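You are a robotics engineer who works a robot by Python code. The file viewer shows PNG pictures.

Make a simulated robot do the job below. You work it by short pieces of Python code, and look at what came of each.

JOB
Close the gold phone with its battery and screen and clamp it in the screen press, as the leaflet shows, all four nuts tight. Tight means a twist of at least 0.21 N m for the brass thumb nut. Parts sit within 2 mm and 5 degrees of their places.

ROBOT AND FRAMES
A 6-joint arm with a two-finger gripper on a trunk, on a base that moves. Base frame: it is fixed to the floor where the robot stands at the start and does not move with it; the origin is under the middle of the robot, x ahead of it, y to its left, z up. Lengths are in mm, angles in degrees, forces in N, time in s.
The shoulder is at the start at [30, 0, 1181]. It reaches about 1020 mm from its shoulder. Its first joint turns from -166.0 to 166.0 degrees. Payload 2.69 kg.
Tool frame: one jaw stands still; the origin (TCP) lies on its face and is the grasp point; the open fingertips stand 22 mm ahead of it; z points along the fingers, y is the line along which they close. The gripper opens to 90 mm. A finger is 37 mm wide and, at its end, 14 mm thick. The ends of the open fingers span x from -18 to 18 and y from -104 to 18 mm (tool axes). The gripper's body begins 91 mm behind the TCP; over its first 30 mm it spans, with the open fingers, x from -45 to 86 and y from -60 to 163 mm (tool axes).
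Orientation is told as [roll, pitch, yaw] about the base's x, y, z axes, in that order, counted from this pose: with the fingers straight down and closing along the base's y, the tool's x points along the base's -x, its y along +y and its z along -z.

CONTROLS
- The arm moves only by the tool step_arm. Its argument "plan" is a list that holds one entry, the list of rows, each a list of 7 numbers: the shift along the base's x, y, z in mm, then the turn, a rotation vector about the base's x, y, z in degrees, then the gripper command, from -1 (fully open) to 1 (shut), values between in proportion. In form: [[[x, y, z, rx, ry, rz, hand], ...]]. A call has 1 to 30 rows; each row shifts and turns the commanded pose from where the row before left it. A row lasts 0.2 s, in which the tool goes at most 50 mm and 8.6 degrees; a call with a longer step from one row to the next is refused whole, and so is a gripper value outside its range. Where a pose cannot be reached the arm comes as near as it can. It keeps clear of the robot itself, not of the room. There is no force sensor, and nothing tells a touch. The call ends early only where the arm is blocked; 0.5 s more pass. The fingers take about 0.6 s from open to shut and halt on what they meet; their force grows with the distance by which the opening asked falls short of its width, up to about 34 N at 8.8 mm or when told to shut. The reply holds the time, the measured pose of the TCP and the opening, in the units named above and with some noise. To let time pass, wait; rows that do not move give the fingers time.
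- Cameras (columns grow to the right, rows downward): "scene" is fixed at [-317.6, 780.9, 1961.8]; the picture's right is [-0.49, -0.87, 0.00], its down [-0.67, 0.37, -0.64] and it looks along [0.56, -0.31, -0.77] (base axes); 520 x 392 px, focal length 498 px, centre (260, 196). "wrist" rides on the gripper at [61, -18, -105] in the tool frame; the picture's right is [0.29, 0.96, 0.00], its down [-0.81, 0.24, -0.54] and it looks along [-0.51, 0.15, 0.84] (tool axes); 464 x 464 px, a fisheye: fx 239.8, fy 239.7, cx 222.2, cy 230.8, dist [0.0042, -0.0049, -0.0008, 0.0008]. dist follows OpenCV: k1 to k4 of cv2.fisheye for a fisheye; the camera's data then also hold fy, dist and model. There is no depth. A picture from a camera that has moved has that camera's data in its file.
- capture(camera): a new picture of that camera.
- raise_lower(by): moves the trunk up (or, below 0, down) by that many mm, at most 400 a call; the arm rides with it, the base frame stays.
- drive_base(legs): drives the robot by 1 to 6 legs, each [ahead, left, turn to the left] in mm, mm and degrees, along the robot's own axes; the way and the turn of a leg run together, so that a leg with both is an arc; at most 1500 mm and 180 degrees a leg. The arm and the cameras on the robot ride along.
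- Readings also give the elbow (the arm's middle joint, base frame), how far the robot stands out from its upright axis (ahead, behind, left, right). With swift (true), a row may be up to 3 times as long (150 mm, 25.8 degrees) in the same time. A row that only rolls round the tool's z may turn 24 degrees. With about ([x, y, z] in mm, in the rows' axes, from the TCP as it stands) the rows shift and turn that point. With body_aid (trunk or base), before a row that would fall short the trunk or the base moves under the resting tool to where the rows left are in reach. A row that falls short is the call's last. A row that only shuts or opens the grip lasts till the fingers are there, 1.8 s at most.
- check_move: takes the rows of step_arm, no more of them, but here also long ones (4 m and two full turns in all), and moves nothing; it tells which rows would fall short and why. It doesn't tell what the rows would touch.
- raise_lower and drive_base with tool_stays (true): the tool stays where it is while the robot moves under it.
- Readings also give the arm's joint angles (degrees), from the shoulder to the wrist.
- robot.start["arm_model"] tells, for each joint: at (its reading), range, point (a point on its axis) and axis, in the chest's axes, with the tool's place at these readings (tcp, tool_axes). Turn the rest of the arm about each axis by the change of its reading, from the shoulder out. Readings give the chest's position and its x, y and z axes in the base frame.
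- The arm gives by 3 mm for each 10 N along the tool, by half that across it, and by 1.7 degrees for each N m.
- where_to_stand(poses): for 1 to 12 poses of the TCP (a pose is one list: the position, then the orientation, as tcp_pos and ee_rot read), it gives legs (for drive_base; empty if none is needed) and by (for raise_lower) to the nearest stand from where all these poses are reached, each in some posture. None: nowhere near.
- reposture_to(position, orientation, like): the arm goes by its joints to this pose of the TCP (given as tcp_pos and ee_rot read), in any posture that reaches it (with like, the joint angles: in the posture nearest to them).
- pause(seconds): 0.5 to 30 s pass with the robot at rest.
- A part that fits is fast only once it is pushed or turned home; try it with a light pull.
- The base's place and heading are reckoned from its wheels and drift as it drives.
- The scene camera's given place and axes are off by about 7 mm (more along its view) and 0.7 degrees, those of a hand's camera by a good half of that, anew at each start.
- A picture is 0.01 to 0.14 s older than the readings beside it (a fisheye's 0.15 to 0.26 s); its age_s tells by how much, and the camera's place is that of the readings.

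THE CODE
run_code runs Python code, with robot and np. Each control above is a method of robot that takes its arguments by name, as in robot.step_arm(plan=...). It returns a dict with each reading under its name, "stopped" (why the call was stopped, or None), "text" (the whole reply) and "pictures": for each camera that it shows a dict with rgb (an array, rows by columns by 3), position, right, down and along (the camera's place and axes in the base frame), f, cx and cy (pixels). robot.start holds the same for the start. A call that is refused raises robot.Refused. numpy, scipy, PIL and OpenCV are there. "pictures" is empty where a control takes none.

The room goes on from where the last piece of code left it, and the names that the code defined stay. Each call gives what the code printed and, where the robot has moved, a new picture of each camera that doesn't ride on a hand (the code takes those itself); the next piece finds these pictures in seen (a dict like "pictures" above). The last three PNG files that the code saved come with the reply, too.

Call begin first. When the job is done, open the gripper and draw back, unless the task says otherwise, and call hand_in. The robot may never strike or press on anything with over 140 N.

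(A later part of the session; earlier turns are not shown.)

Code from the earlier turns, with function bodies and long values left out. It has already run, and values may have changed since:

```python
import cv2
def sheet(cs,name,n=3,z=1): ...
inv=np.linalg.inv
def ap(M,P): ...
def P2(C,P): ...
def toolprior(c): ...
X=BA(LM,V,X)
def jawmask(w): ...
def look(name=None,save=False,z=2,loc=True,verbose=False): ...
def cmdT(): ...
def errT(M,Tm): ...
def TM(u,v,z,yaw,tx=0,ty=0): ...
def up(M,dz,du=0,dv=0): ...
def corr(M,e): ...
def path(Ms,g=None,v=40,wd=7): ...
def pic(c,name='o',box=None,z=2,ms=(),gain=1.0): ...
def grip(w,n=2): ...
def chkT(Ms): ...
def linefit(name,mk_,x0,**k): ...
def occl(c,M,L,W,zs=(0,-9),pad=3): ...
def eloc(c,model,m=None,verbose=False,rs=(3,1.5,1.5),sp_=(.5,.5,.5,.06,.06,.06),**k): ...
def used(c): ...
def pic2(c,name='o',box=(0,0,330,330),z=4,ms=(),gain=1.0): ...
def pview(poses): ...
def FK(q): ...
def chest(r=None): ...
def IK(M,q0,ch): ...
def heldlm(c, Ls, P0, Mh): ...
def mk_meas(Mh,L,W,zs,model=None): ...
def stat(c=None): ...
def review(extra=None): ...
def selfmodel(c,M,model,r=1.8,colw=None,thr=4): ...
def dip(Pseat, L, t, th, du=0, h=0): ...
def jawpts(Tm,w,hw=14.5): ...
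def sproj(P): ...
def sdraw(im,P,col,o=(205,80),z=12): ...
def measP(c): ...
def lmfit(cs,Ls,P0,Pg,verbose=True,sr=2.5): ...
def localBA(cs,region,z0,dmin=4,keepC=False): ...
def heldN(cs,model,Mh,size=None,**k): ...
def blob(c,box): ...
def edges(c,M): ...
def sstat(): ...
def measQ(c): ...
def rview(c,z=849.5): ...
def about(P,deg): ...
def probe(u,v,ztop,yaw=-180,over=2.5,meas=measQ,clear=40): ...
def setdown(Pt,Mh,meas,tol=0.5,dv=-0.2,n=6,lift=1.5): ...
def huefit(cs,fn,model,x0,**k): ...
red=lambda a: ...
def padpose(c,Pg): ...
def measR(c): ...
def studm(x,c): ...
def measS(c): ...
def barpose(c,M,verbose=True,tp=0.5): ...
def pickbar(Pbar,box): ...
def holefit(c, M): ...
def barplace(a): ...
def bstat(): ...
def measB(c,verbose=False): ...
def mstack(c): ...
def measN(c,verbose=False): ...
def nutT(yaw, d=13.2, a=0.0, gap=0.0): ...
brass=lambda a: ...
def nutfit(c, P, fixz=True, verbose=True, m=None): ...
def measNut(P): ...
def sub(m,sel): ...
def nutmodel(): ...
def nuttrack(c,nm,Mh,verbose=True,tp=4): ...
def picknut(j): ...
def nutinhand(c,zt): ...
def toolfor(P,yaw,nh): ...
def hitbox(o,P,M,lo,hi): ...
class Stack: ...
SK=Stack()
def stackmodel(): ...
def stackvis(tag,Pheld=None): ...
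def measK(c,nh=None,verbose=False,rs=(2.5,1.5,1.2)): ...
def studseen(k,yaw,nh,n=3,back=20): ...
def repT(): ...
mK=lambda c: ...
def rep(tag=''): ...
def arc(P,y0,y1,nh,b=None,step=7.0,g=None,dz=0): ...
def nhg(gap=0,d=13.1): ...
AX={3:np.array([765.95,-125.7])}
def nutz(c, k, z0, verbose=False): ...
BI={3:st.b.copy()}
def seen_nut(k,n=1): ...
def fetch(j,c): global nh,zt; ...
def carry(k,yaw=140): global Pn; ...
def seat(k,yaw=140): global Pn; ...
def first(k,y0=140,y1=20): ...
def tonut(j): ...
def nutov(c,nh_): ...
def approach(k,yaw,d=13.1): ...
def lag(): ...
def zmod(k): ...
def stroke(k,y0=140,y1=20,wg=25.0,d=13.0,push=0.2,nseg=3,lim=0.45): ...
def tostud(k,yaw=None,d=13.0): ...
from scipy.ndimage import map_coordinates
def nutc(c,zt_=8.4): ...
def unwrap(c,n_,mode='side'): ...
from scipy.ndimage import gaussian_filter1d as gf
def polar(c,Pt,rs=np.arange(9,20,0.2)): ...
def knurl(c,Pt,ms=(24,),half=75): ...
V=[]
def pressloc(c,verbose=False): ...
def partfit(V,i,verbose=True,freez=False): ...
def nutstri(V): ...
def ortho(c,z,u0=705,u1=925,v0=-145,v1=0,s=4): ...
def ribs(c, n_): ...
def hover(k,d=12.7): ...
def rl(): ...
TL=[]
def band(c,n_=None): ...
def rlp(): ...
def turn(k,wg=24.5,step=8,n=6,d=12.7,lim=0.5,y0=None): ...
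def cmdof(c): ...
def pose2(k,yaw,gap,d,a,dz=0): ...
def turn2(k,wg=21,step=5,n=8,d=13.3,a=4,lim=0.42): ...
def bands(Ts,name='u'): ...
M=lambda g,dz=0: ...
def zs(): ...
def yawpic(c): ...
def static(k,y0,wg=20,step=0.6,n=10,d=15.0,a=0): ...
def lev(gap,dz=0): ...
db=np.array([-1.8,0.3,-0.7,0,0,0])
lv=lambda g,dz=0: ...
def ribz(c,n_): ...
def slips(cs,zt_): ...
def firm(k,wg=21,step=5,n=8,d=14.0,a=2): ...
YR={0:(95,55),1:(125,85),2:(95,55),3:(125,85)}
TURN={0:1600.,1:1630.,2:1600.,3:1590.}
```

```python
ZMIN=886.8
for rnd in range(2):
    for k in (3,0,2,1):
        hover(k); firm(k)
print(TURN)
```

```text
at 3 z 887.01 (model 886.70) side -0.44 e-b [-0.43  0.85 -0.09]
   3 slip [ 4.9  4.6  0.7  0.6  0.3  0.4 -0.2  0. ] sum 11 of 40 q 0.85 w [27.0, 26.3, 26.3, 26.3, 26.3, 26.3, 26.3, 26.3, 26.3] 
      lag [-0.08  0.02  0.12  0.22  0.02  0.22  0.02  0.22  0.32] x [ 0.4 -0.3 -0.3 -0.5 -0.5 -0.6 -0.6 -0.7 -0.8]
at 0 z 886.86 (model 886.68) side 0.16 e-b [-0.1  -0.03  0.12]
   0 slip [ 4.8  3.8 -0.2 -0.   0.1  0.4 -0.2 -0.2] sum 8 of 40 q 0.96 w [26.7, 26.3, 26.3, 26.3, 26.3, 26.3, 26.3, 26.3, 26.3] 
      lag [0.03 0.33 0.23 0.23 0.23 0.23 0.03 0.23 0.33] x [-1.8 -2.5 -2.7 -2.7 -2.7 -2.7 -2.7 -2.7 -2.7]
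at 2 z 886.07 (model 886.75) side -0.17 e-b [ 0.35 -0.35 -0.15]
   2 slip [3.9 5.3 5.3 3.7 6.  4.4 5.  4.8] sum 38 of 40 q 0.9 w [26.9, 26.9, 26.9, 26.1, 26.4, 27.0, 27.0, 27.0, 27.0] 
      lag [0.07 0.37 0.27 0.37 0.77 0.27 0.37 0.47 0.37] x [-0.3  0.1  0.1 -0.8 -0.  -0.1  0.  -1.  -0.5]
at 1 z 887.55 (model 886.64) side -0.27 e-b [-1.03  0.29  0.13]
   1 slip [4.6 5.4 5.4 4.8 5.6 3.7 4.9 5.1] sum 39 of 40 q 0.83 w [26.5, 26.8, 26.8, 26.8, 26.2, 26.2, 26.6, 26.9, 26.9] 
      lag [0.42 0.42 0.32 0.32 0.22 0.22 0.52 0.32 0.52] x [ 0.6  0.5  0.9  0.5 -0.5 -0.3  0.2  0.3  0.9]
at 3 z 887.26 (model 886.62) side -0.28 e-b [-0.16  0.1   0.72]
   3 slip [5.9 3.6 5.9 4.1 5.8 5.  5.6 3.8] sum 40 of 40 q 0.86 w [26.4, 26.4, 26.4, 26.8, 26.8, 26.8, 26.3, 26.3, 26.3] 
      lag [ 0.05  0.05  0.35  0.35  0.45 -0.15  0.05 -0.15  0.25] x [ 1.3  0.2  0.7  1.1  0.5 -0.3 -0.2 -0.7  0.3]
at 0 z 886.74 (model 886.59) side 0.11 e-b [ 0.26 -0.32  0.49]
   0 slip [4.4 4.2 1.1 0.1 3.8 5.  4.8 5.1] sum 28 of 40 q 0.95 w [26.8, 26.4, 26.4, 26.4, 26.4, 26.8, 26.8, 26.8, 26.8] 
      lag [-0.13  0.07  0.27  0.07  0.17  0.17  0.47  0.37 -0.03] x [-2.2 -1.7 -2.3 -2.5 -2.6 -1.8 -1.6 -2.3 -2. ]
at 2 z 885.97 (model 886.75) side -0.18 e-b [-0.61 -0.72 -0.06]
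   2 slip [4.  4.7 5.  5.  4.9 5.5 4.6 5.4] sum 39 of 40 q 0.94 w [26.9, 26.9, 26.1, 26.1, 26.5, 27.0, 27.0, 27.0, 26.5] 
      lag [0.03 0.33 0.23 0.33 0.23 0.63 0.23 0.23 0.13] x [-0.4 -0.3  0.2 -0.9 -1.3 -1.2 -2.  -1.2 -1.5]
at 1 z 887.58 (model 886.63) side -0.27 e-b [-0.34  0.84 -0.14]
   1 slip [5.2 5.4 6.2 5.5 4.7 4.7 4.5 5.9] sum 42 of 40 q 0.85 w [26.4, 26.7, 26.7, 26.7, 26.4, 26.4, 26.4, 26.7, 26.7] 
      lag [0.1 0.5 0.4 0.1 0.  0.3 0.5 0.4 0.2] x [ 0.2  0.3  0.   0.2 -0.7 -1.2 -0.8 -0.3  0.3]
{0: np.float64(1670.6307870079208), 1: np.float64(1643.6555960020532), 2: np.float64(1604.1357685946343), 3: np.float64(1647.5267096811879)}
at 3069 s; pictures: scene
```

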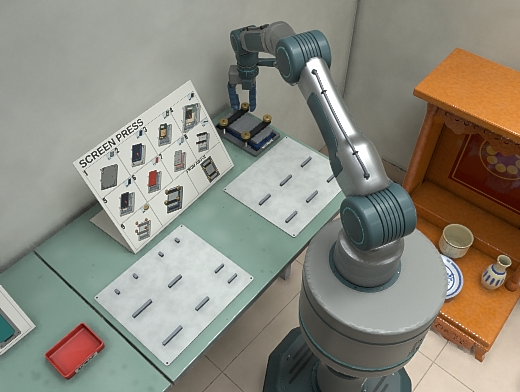

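```python
path([up(cmdT(),35)],v=10)
for k in range(4): SK.nuts[k]=886.7
V2=[]; bb=np.mean([BI[k] for k in range(4)],0)
for (u,v,z,yaw) in [(850,-80,930,110),(800,-60,930,90),(790,-85,930,130),(760,-100,930,130),(780,-20,930,130),(760,-40,930,90),(810,-50,930,55),(800,-110,930,60),(740,-70,930,60),(745,-30,930,135),(840,-30,930,125)]:
    M=corr(TM(u,v,z,yaw),-bb); chkT([M]); path([M],v=25); V2.append(look(loc=False))
for c in V2: pressloc(c,True)
def nutstri(V):
    for k in range(4):
        A=np.zeros((3,3));b=np.zeros(3);R=[]
        for c in V:
            P=np.r_[AX[k],886.8]; uv=P2(c['C'],P)
            if not(8<uv[0]<455 and 8<uv[1]<455) or not jawmask(c['w'])[int(uv[1]),int(uv[0])]: continue
            try: q=nutfit(c,P,verbose=False)
            except Exception: continue
            o=c['C'][:3,3]; r=(q-o)/np.linalg.norm(q-o); R.append((o,np.eye(3)-np.outer(r,r)))
        w=np.ones(len(R))
        for it in range(5):
            A=sum(wi*Q for wi,(o,Q) in zip(w,R)); x=np.linalg.solve(A,sum(wi*Q@o for wi,(o,Q) in zip(w,R))); e=np.array([np.linalg.norm(Q@(x-o)) for o,Q in R]); w=1/(1+(e/0.3)**2)
        print('nut',k,x,'views',len(R),'res',np.median(e).round(2),'sd',np.sqrt(np.diag(np.linalg.inv(A)))*0.2)
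nutstri(V2); print('before'); nutstri(V)
for i in range(4): partfit(V2,i,freez=True)
```

```text
eloc d [ 0.82 -0.63 -0.01  0.02  0.02 -0.04] n 76 mad 0.12 sd [0.08 0.08 0.18 0.04 0.04 0.03]
  eloc d [-0.18  0.21 -0.29  0.    0.04 -0.01] n 97 mad 0.18 sd [0.08 0.11 0.08 0.04 0.04 0.03]
  eloc d [ 0.19 -0.4  -0.75  0.01  0.01 -0.02] n 78 mad 0.09 sd [0.09 0.1  0.13 0.04 0.04 0.03]
  eloc d [ 0.37 -0.28  0.44  0.03 -0.01  0.04] n 93 mad 0.18 sd [0.09 0.09 0.1  0.04 0.04 0.03]
  eloc d [ 0.84 -0.11  0.44  0.02  0.02 -0.  ] n 90 mad 0.09 sd [0.09 0.1  0.11 0.04 0.04 0.03]
  eloc d [ 0.43 -0.47 -0.55  0.02  0.02  0.05] n 80 mad 0.16 sd [0.09 0.11 0.2  0.04 0.04 0.03]
  eloc d [ 0.92 -0.01 -0.43  0.01  0.04  0.01] n 98 mad 0.18 sd [0.09 0.09 0.12 0.04 0.04 0.03]
  eloc d [-0.65  0.02 -0.01 -0.01 -0.02  0.02] n 92 mad 0.07 sd [0.07 0.14 0.31 0.04 0.04 0.03]
  eloc d [ 0.2  -0.03  0.33 -0.    0.01  0.  ] n 86 mad 0.09 sd [0.08 0.08 0.16 0.04 0.04 0.03]
  eloc d [ 0.31 -0.35 -0.6   0.02  0.02  0.02] n 88 mad 0.16 sd [0.09 0.12 0.11 0.04 0.04 0.03]
  eloc d [ 0.19 -0.39  0.55  0.01 -0.   -0.04] n 100 mad 0.09 sd [0.08 0.08 0.13 0.04 0.04 0.03]
nut 0 [862.   -19.51 886.99] views 8 res 0.41 sd [0.12 0.2  0.31]
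nut 1 [ 861.86 -125.8   886.97] views 9 res 0.1 sd [0.1  0.08 0.23]
nut 2 [765.63 -19.55 887.33] views 5 res 0.24 sd [0.12 0.27 0.41]
nut 3 [ 765.43 -125.6   887.09] views 11 res 0.24 sd [0.1  0.08 0.22]
before
nut 0 [861.95 -19.36 887.54] views 6 res 0.41 sd [0.14 0.26 0.34]
nut 1 [ 861.96 -125.84  887.71] views 7 res 0.29 sd [0.13 0.11 0.35]
nut 2 [765.42 -18.25 885.93] views 3 res 0.16 sd [0.23 0.45 0.69]
nut 3 [ 765.54 -125.64  887.65] views 8 res 0.17 sd [0.13 0.09 0.33]
press [813.8 -72.7 834.2] d [-0.01  0.    0.   -0.02] n 928 sd [0.01 0.01 0.01 0.03]
plate [813.4 -73.6 863.3] d [-0.81  0.31 -0.17 -0.4 ] n 756 sd [0.02 0.01 0.02 0.03]
bar0 [862.1 -72.6 872.7] d [-0.15 -0.02 -0.13 -0.75] n 238 sd [0.04 3.   0.05 0.06]
bar1 [765.9 -72.3 872.7] d [-1.16  0.   -0.12 -1.39] n 272 sd [0.03 3.   0.04 0.06]
at 3090 s; pictures: scene
```

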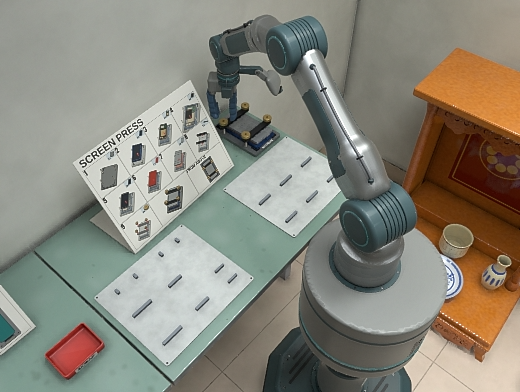

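```python
ZMIN=886.9
for rnd in range(2):
    for k in (3,0,2,1):
        hover(k); firm(k,wg=18.5)
print(TURN)
```

```text
at 3 z 887.11 (model 886.62) side -0.37 e-b [-0.13  0.66 -1.58]
   3 slip [5.5 4.6 4.6 5.7 4.6 5.2 4.5 5.2] sum 40 of 40 q 0.85 w [26.6, 25.8, 25.8, 26.4, 26.4, 26.4, 26.3, 26.0, 26.0] 
      lag [0.17 0.17 0.77 0.87 0.37 0.67 0.17 0.27 0.57] x [-0.1 -0.7  0.1  0.6  0.8  0.2  0.8  0.9  0.5]
at 0 z 886.83 (model 886.56) side 0.17 e-b [-0.27 -0.01 -0.51]
   0 slip [3.8 4.8 4.8 4.3 5.3 5.1 5.  4.7] sum 38 of 40 q 0.95 w [26.6, 26.6, 26.6, 26.6, 26.6, 26.6, 26.9, 26.9, 26.4] 
      lag [0.07 0.27 0.07 0.07 0.57 0.37 0.27 0.07 0.27] x [-1.1 -1.4 -1.4 -1.7 -0.8 -0.6 -1.2 -1.3 -0.6]
at 2 z 886.06 (model 886.74) side -0.24 e-b [-0.43  1.38 -0.35]
   2 slip [3.7 5.  4.1 4.7 5.2 5.2 5.2 5. ] sum 38 of 40 q 0.95 w [26.7, 26.7, 26.4, 25.9, 26.5, 26.3, 26.7, 26.3, 26.3] 
      lag [-0.05  0.25  0.05  0.45  0.55  0.65  0.55  0.45  0.15] x [-0.8 -1.2 -0.7 -1.1 -0.4 -0.7 -0.2 -0.6 -0.9]
at 1 z 887.52 (model 886.63) side -0.19 e-b [-1.02  1.51  0.66]
   1 slip [4.3 5.5 6.  5.9 4.7 4.8 5.4 4.5] sum 41 of 40 q 0.8 w [26.5, 27.0, 27.0, 26.6, 26.6, 26.0, 26.6, 26.9, 26.9] 
      lag [ 0.02  0.32  0.22 -0.08 -0.08  0.32  0.62  0.22  0.42] x [-0.8 -0.3 -0.  -0.7 -0.6 -1.6 -1.9 -0.7 -1.4]
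at 3 z 886.82 (model 886.62) side -0.32 e-b [-0.98  0.05  1.1 ]
   3 slip [4.3 4.3 5.  5.5 5.2 5.6 5.2 4.1] sum 39 of 40 q 0.8 w [26.5, 25.8, 25.9, 26.3, 26.8, 26.8, 26.6, 25.9, 25.9] 
      lag [-0.15  0.15  0.55  0.65  0.55  0.15 -0.15  0.15  0.85] x [ 0.3 -0.1  0.9  0.8  0.3  0.6  0.1  0.9  1.7]
at 0 z 886.75 (model 886.55) side 0.19 e-b [-1.29  0.31  0.05]
   0 slip [4.1 5.3 5.5 4.1 4.4 5.6 5.2 4.4] sum 39 of 40 q 0.96 w [26.6, 26.6, 26.5, 26.5, 26.1, 26.6, 26.6, 26.6, 26.6] 
      lag [-0.22  0.38 -0.02 -0.02  0.58  0.58  0.18  0.18  0.08] x [-0.2  0.1 -0.5 -0.5 -0.8 -0.4 -0.3 -0.1 -0.7]
at 2 z 885.96 (model 886.74) side -0.14 e-b [-0.08  0.1   0.05]
   2 slip [3.8 5.1 4.  4.9 5.  5.4 5.2 4.7] sum 38 of 40 q 0.93 w [26.8, 26.8, 26.4, 26.0, 26.4, 26.7, 26.7, 26.7, 26.2] 
      lag [0.05 0.35 0.25 0.65 0.85 0.55 0.55 0.35 0.15] x [-0.7 -0.1 -0.1 -0.2 -0.2 -0.5 -0.5 -1.3 -1. ]
at 1 z 887.41 (model 886.63) side -0.33 e-b [ 0.11 -0.26 -0.62]
   1 slip [4.8 5.4 5.3 4.9 5.4 5.  4.5 5.3] sum 40 of 40 q 0.81 w [26.4, 27.1, 27.1, 27.1, 26.7, 26.1, 26.5, 26.6, 26.6] 
      lag [0.03 0.43 0.63 0.43 0.43 0.33 0.73 0.53 0.43] x [-1.1 -1.  -0.6 -0.7 -0.4  0.2 -0.2  0.1 -0. ]
{0: np.float64(1674.3079747144473), 1: np.float64(1643.6555960020532), 2: np.float64(1608.0348916716282), 3: np.float64(1648.4616926716471)}
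at 3303 s; pictures: scene
```

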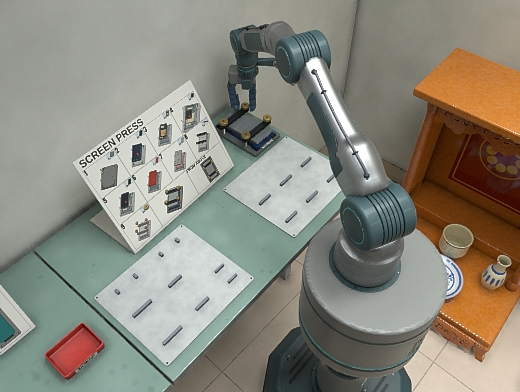

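```python
path([up(cmdT(),35)],v=10); bb=np.mean([BI[k] for k in range(4)],0)
V3=[]
for (u,v,z,yaw) in [(850,-80,930,110),(790,-85,930,130),(780,-20,930,130),(760,-40,930,90),(810,-50,930,55),(800,-110,930,60),(740,-70,930,60)]:
    M=corr(TM(u,v,z,yaw),-bb); chkT([M]); path([M],v=25); V3.append(look(loc=False))
for c in V3: pressloc(c)
nutstri(V3); partfit(V3,1,freez=True)
sheet([ortho(V3[i],862.9) for i in (1,2,4)],'p',3)
# low oblique look from the front
W_=[]
for Ms in ([TM(660,-75,930,90),TM(650,-45,875,90)],[TM(650,-100,875,130)]):
    Ms=[corr(M,-bb) for M in Ms]; chkT(Ms); path(Ms,v=20); W_.append(look(loc=False))
sheet([pic(c,None,(0,0,260,300),3.4,gain=1.3) for c in W_],'q',2)
```

```text
nut 0 [862.05 -19.58 887.24] views 6 res 0.23 sd [0.13 0.22 0.32]
nut 1 [ 861.99 -125.86  886.99] views 6 res 0.11 sd [0.12 0.09 0.26]
nut 2 [765.69 -18.93 886.86] views 4 res 0.14 sd [0.12 0.29 0.42]
nut 3 [ 765.51 -125.57  886.9 ] views 7 res 0.09 sd [0.1  0.09 0.25]
plate [813.4 -73.6 863.3] d [-0.6   0.27 -0.16 -0.27] n 430 sd [0.02 0.02 0.02 0.04]
at 3323 s; pictures: scene, p.png, q.png
```

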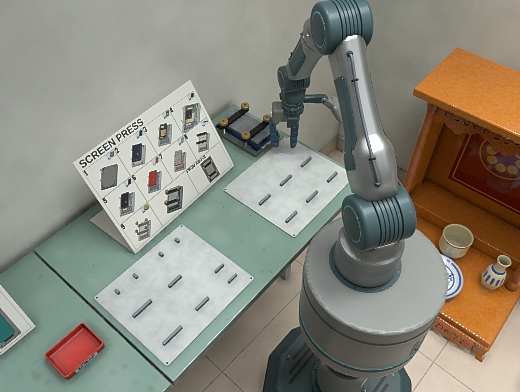

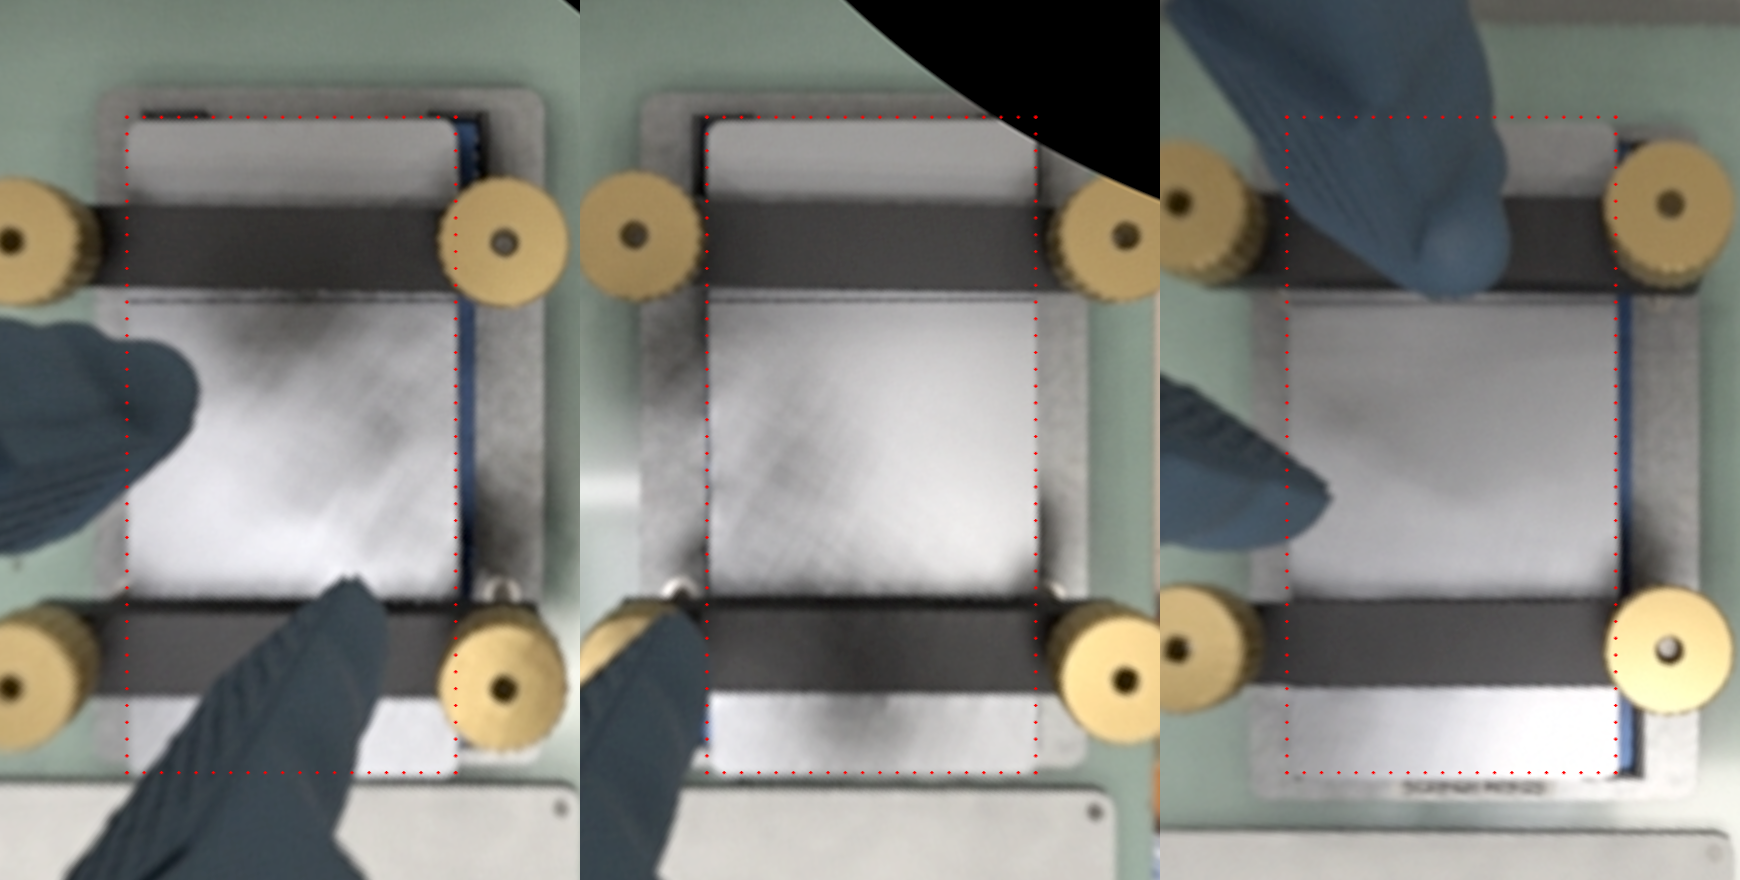

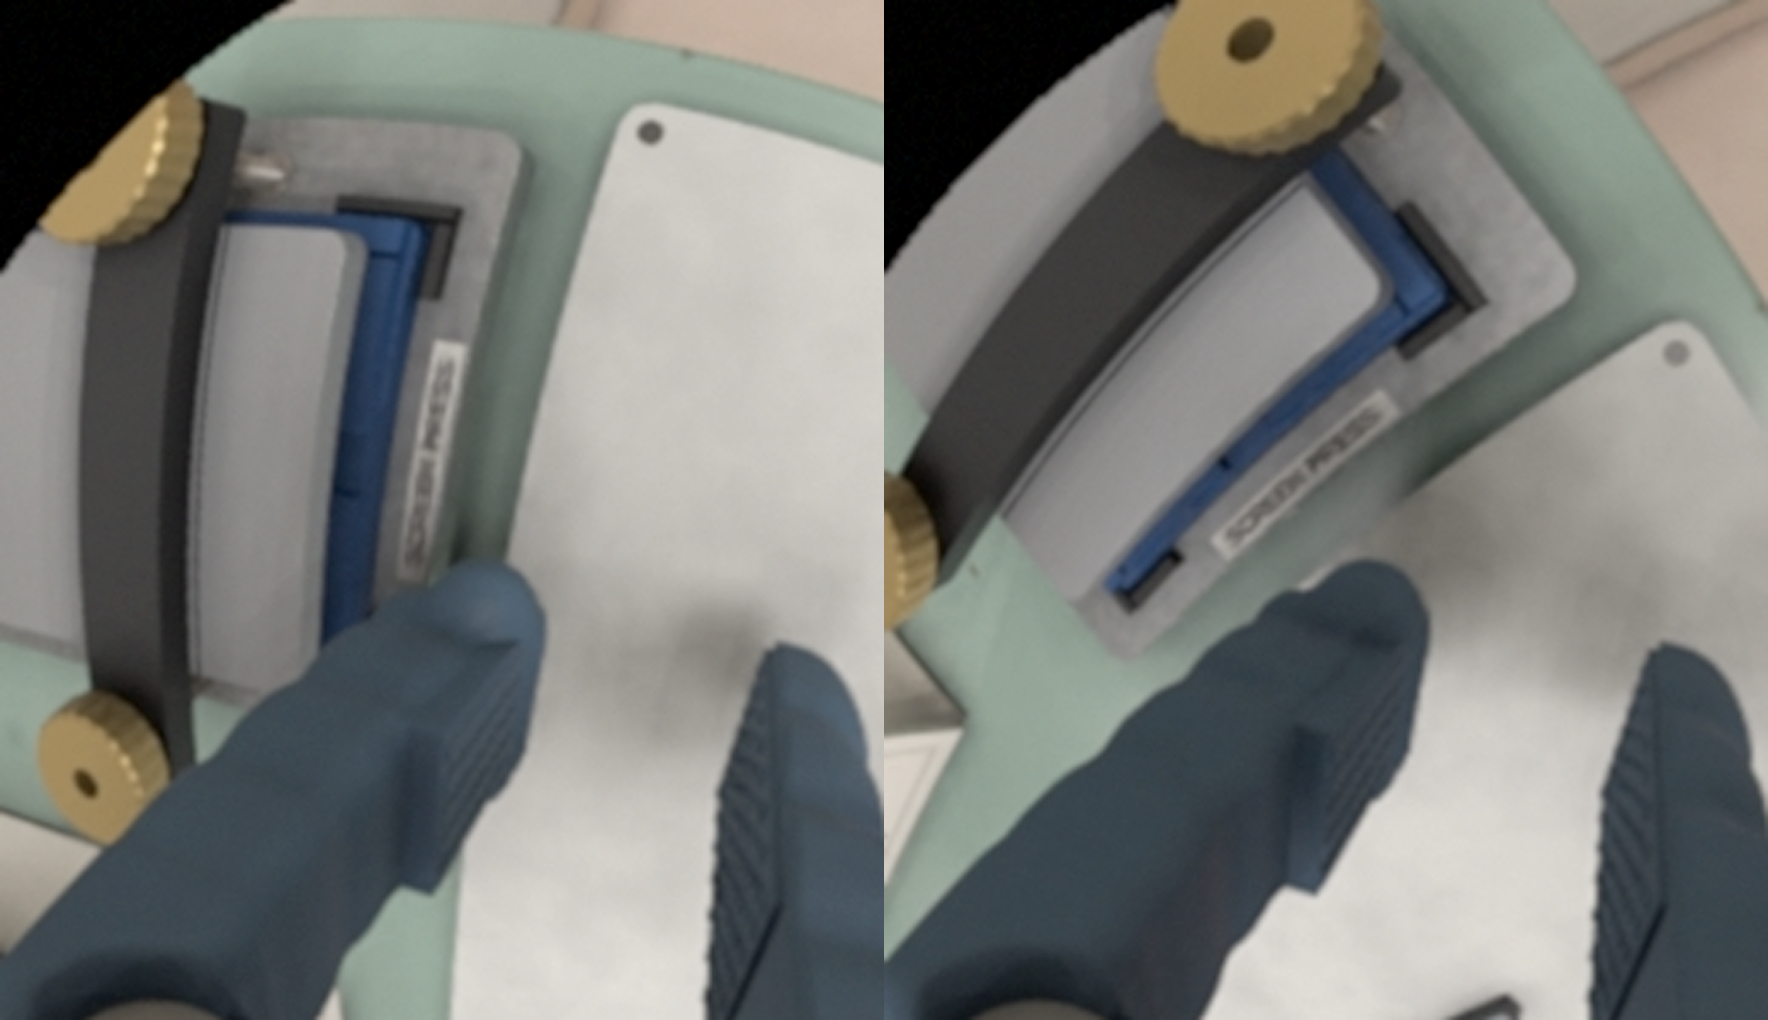

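```python
Ms=[corr(M,-bb) for M in (TM(640,-90,960,120),TM(590,-40,1010,90))]; chkT(Ms); path(Ms,v=25)
grip(90,4); r=robot.pause(seconds=2); print(r['text'])
s=robot.capture(camera='scene')['pictures']['scene']['rgb']; s0=robot.start['pictures']['scene']['rgb']
sheet([cv2.resize(x,None,fx=1.8,fy=1.8,interpolation=cv2.INTER_CUBIC) for x in (s0,s)],'p',2)
```

```text
time_s: 3328.7
tcp_pos: [565.0, 173.3, 1010.2]
ee_rot: [0.3, 0.3, 110.7]
width: 90.0
joint angles: [29.0, 15.9, 0.0, 120.1, -0.6, 44.0, -118.8]
elbow: [281.4, 219.1, 1493.4]
trunk travel left (down, up): [-180.0, 360.0]
robot x, y, heading: [99.8, 230.9, 20.9]
stands out: [521.0, 270.0, 270.0, 301.0]
chest position: [105.0, 227.6, 1112.3]
chest axes: [[0.9357, 0.3529, -0.0022], [-0.3529, 0.9357, 0.001], [0.0024, -0.0002, 1.0]]
at 3329 s; pictures: scene, p.png
```

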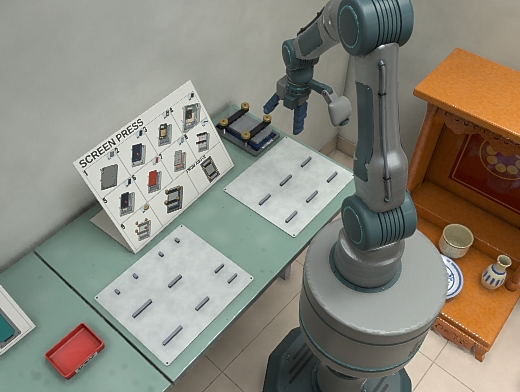

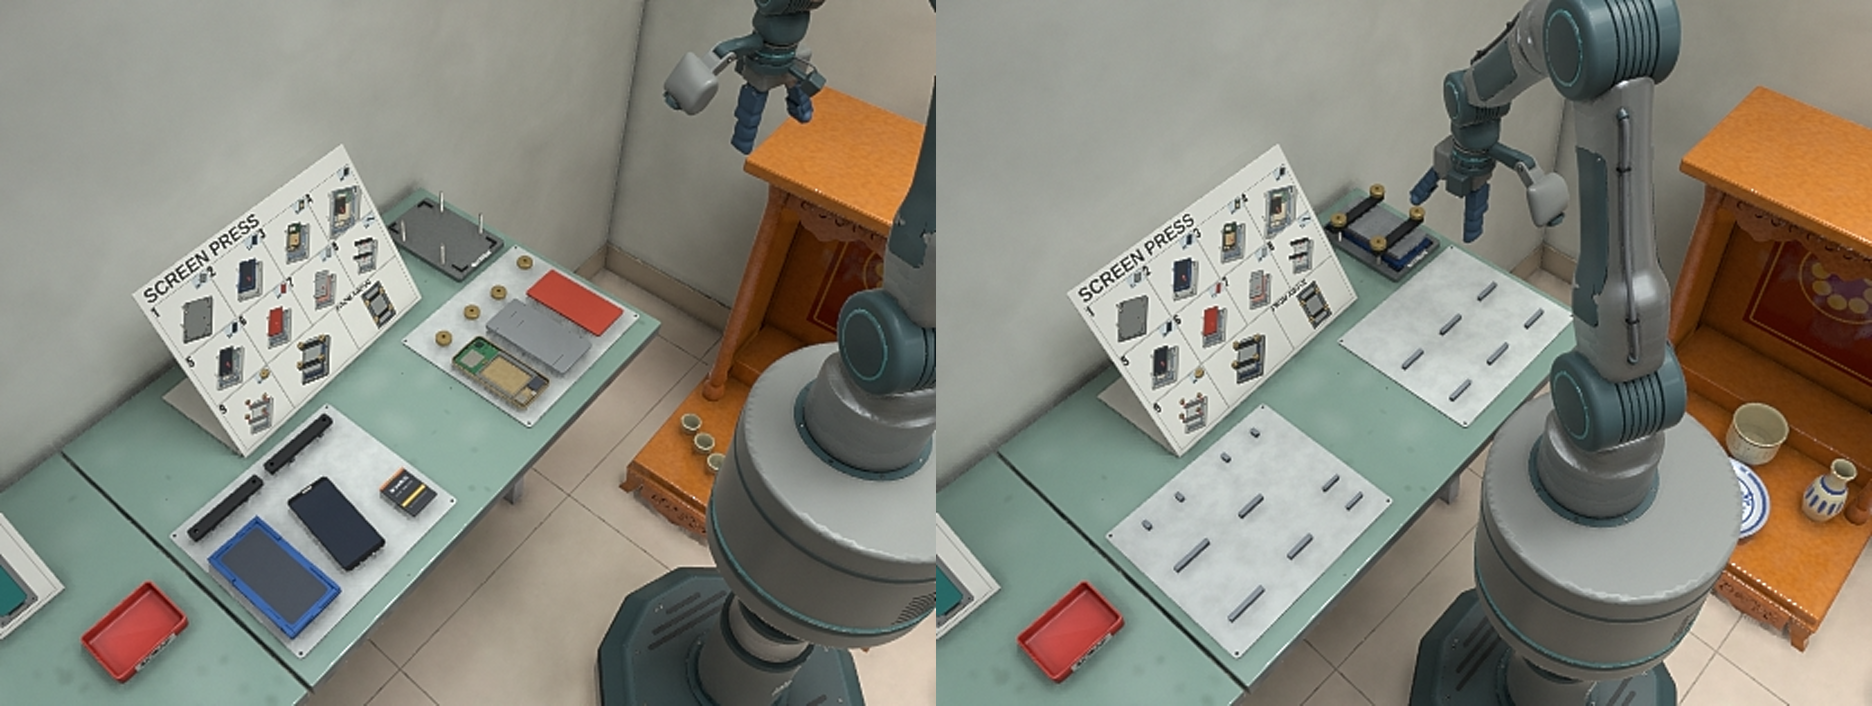

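Request:
hand_in()

```text
Handed in.
```

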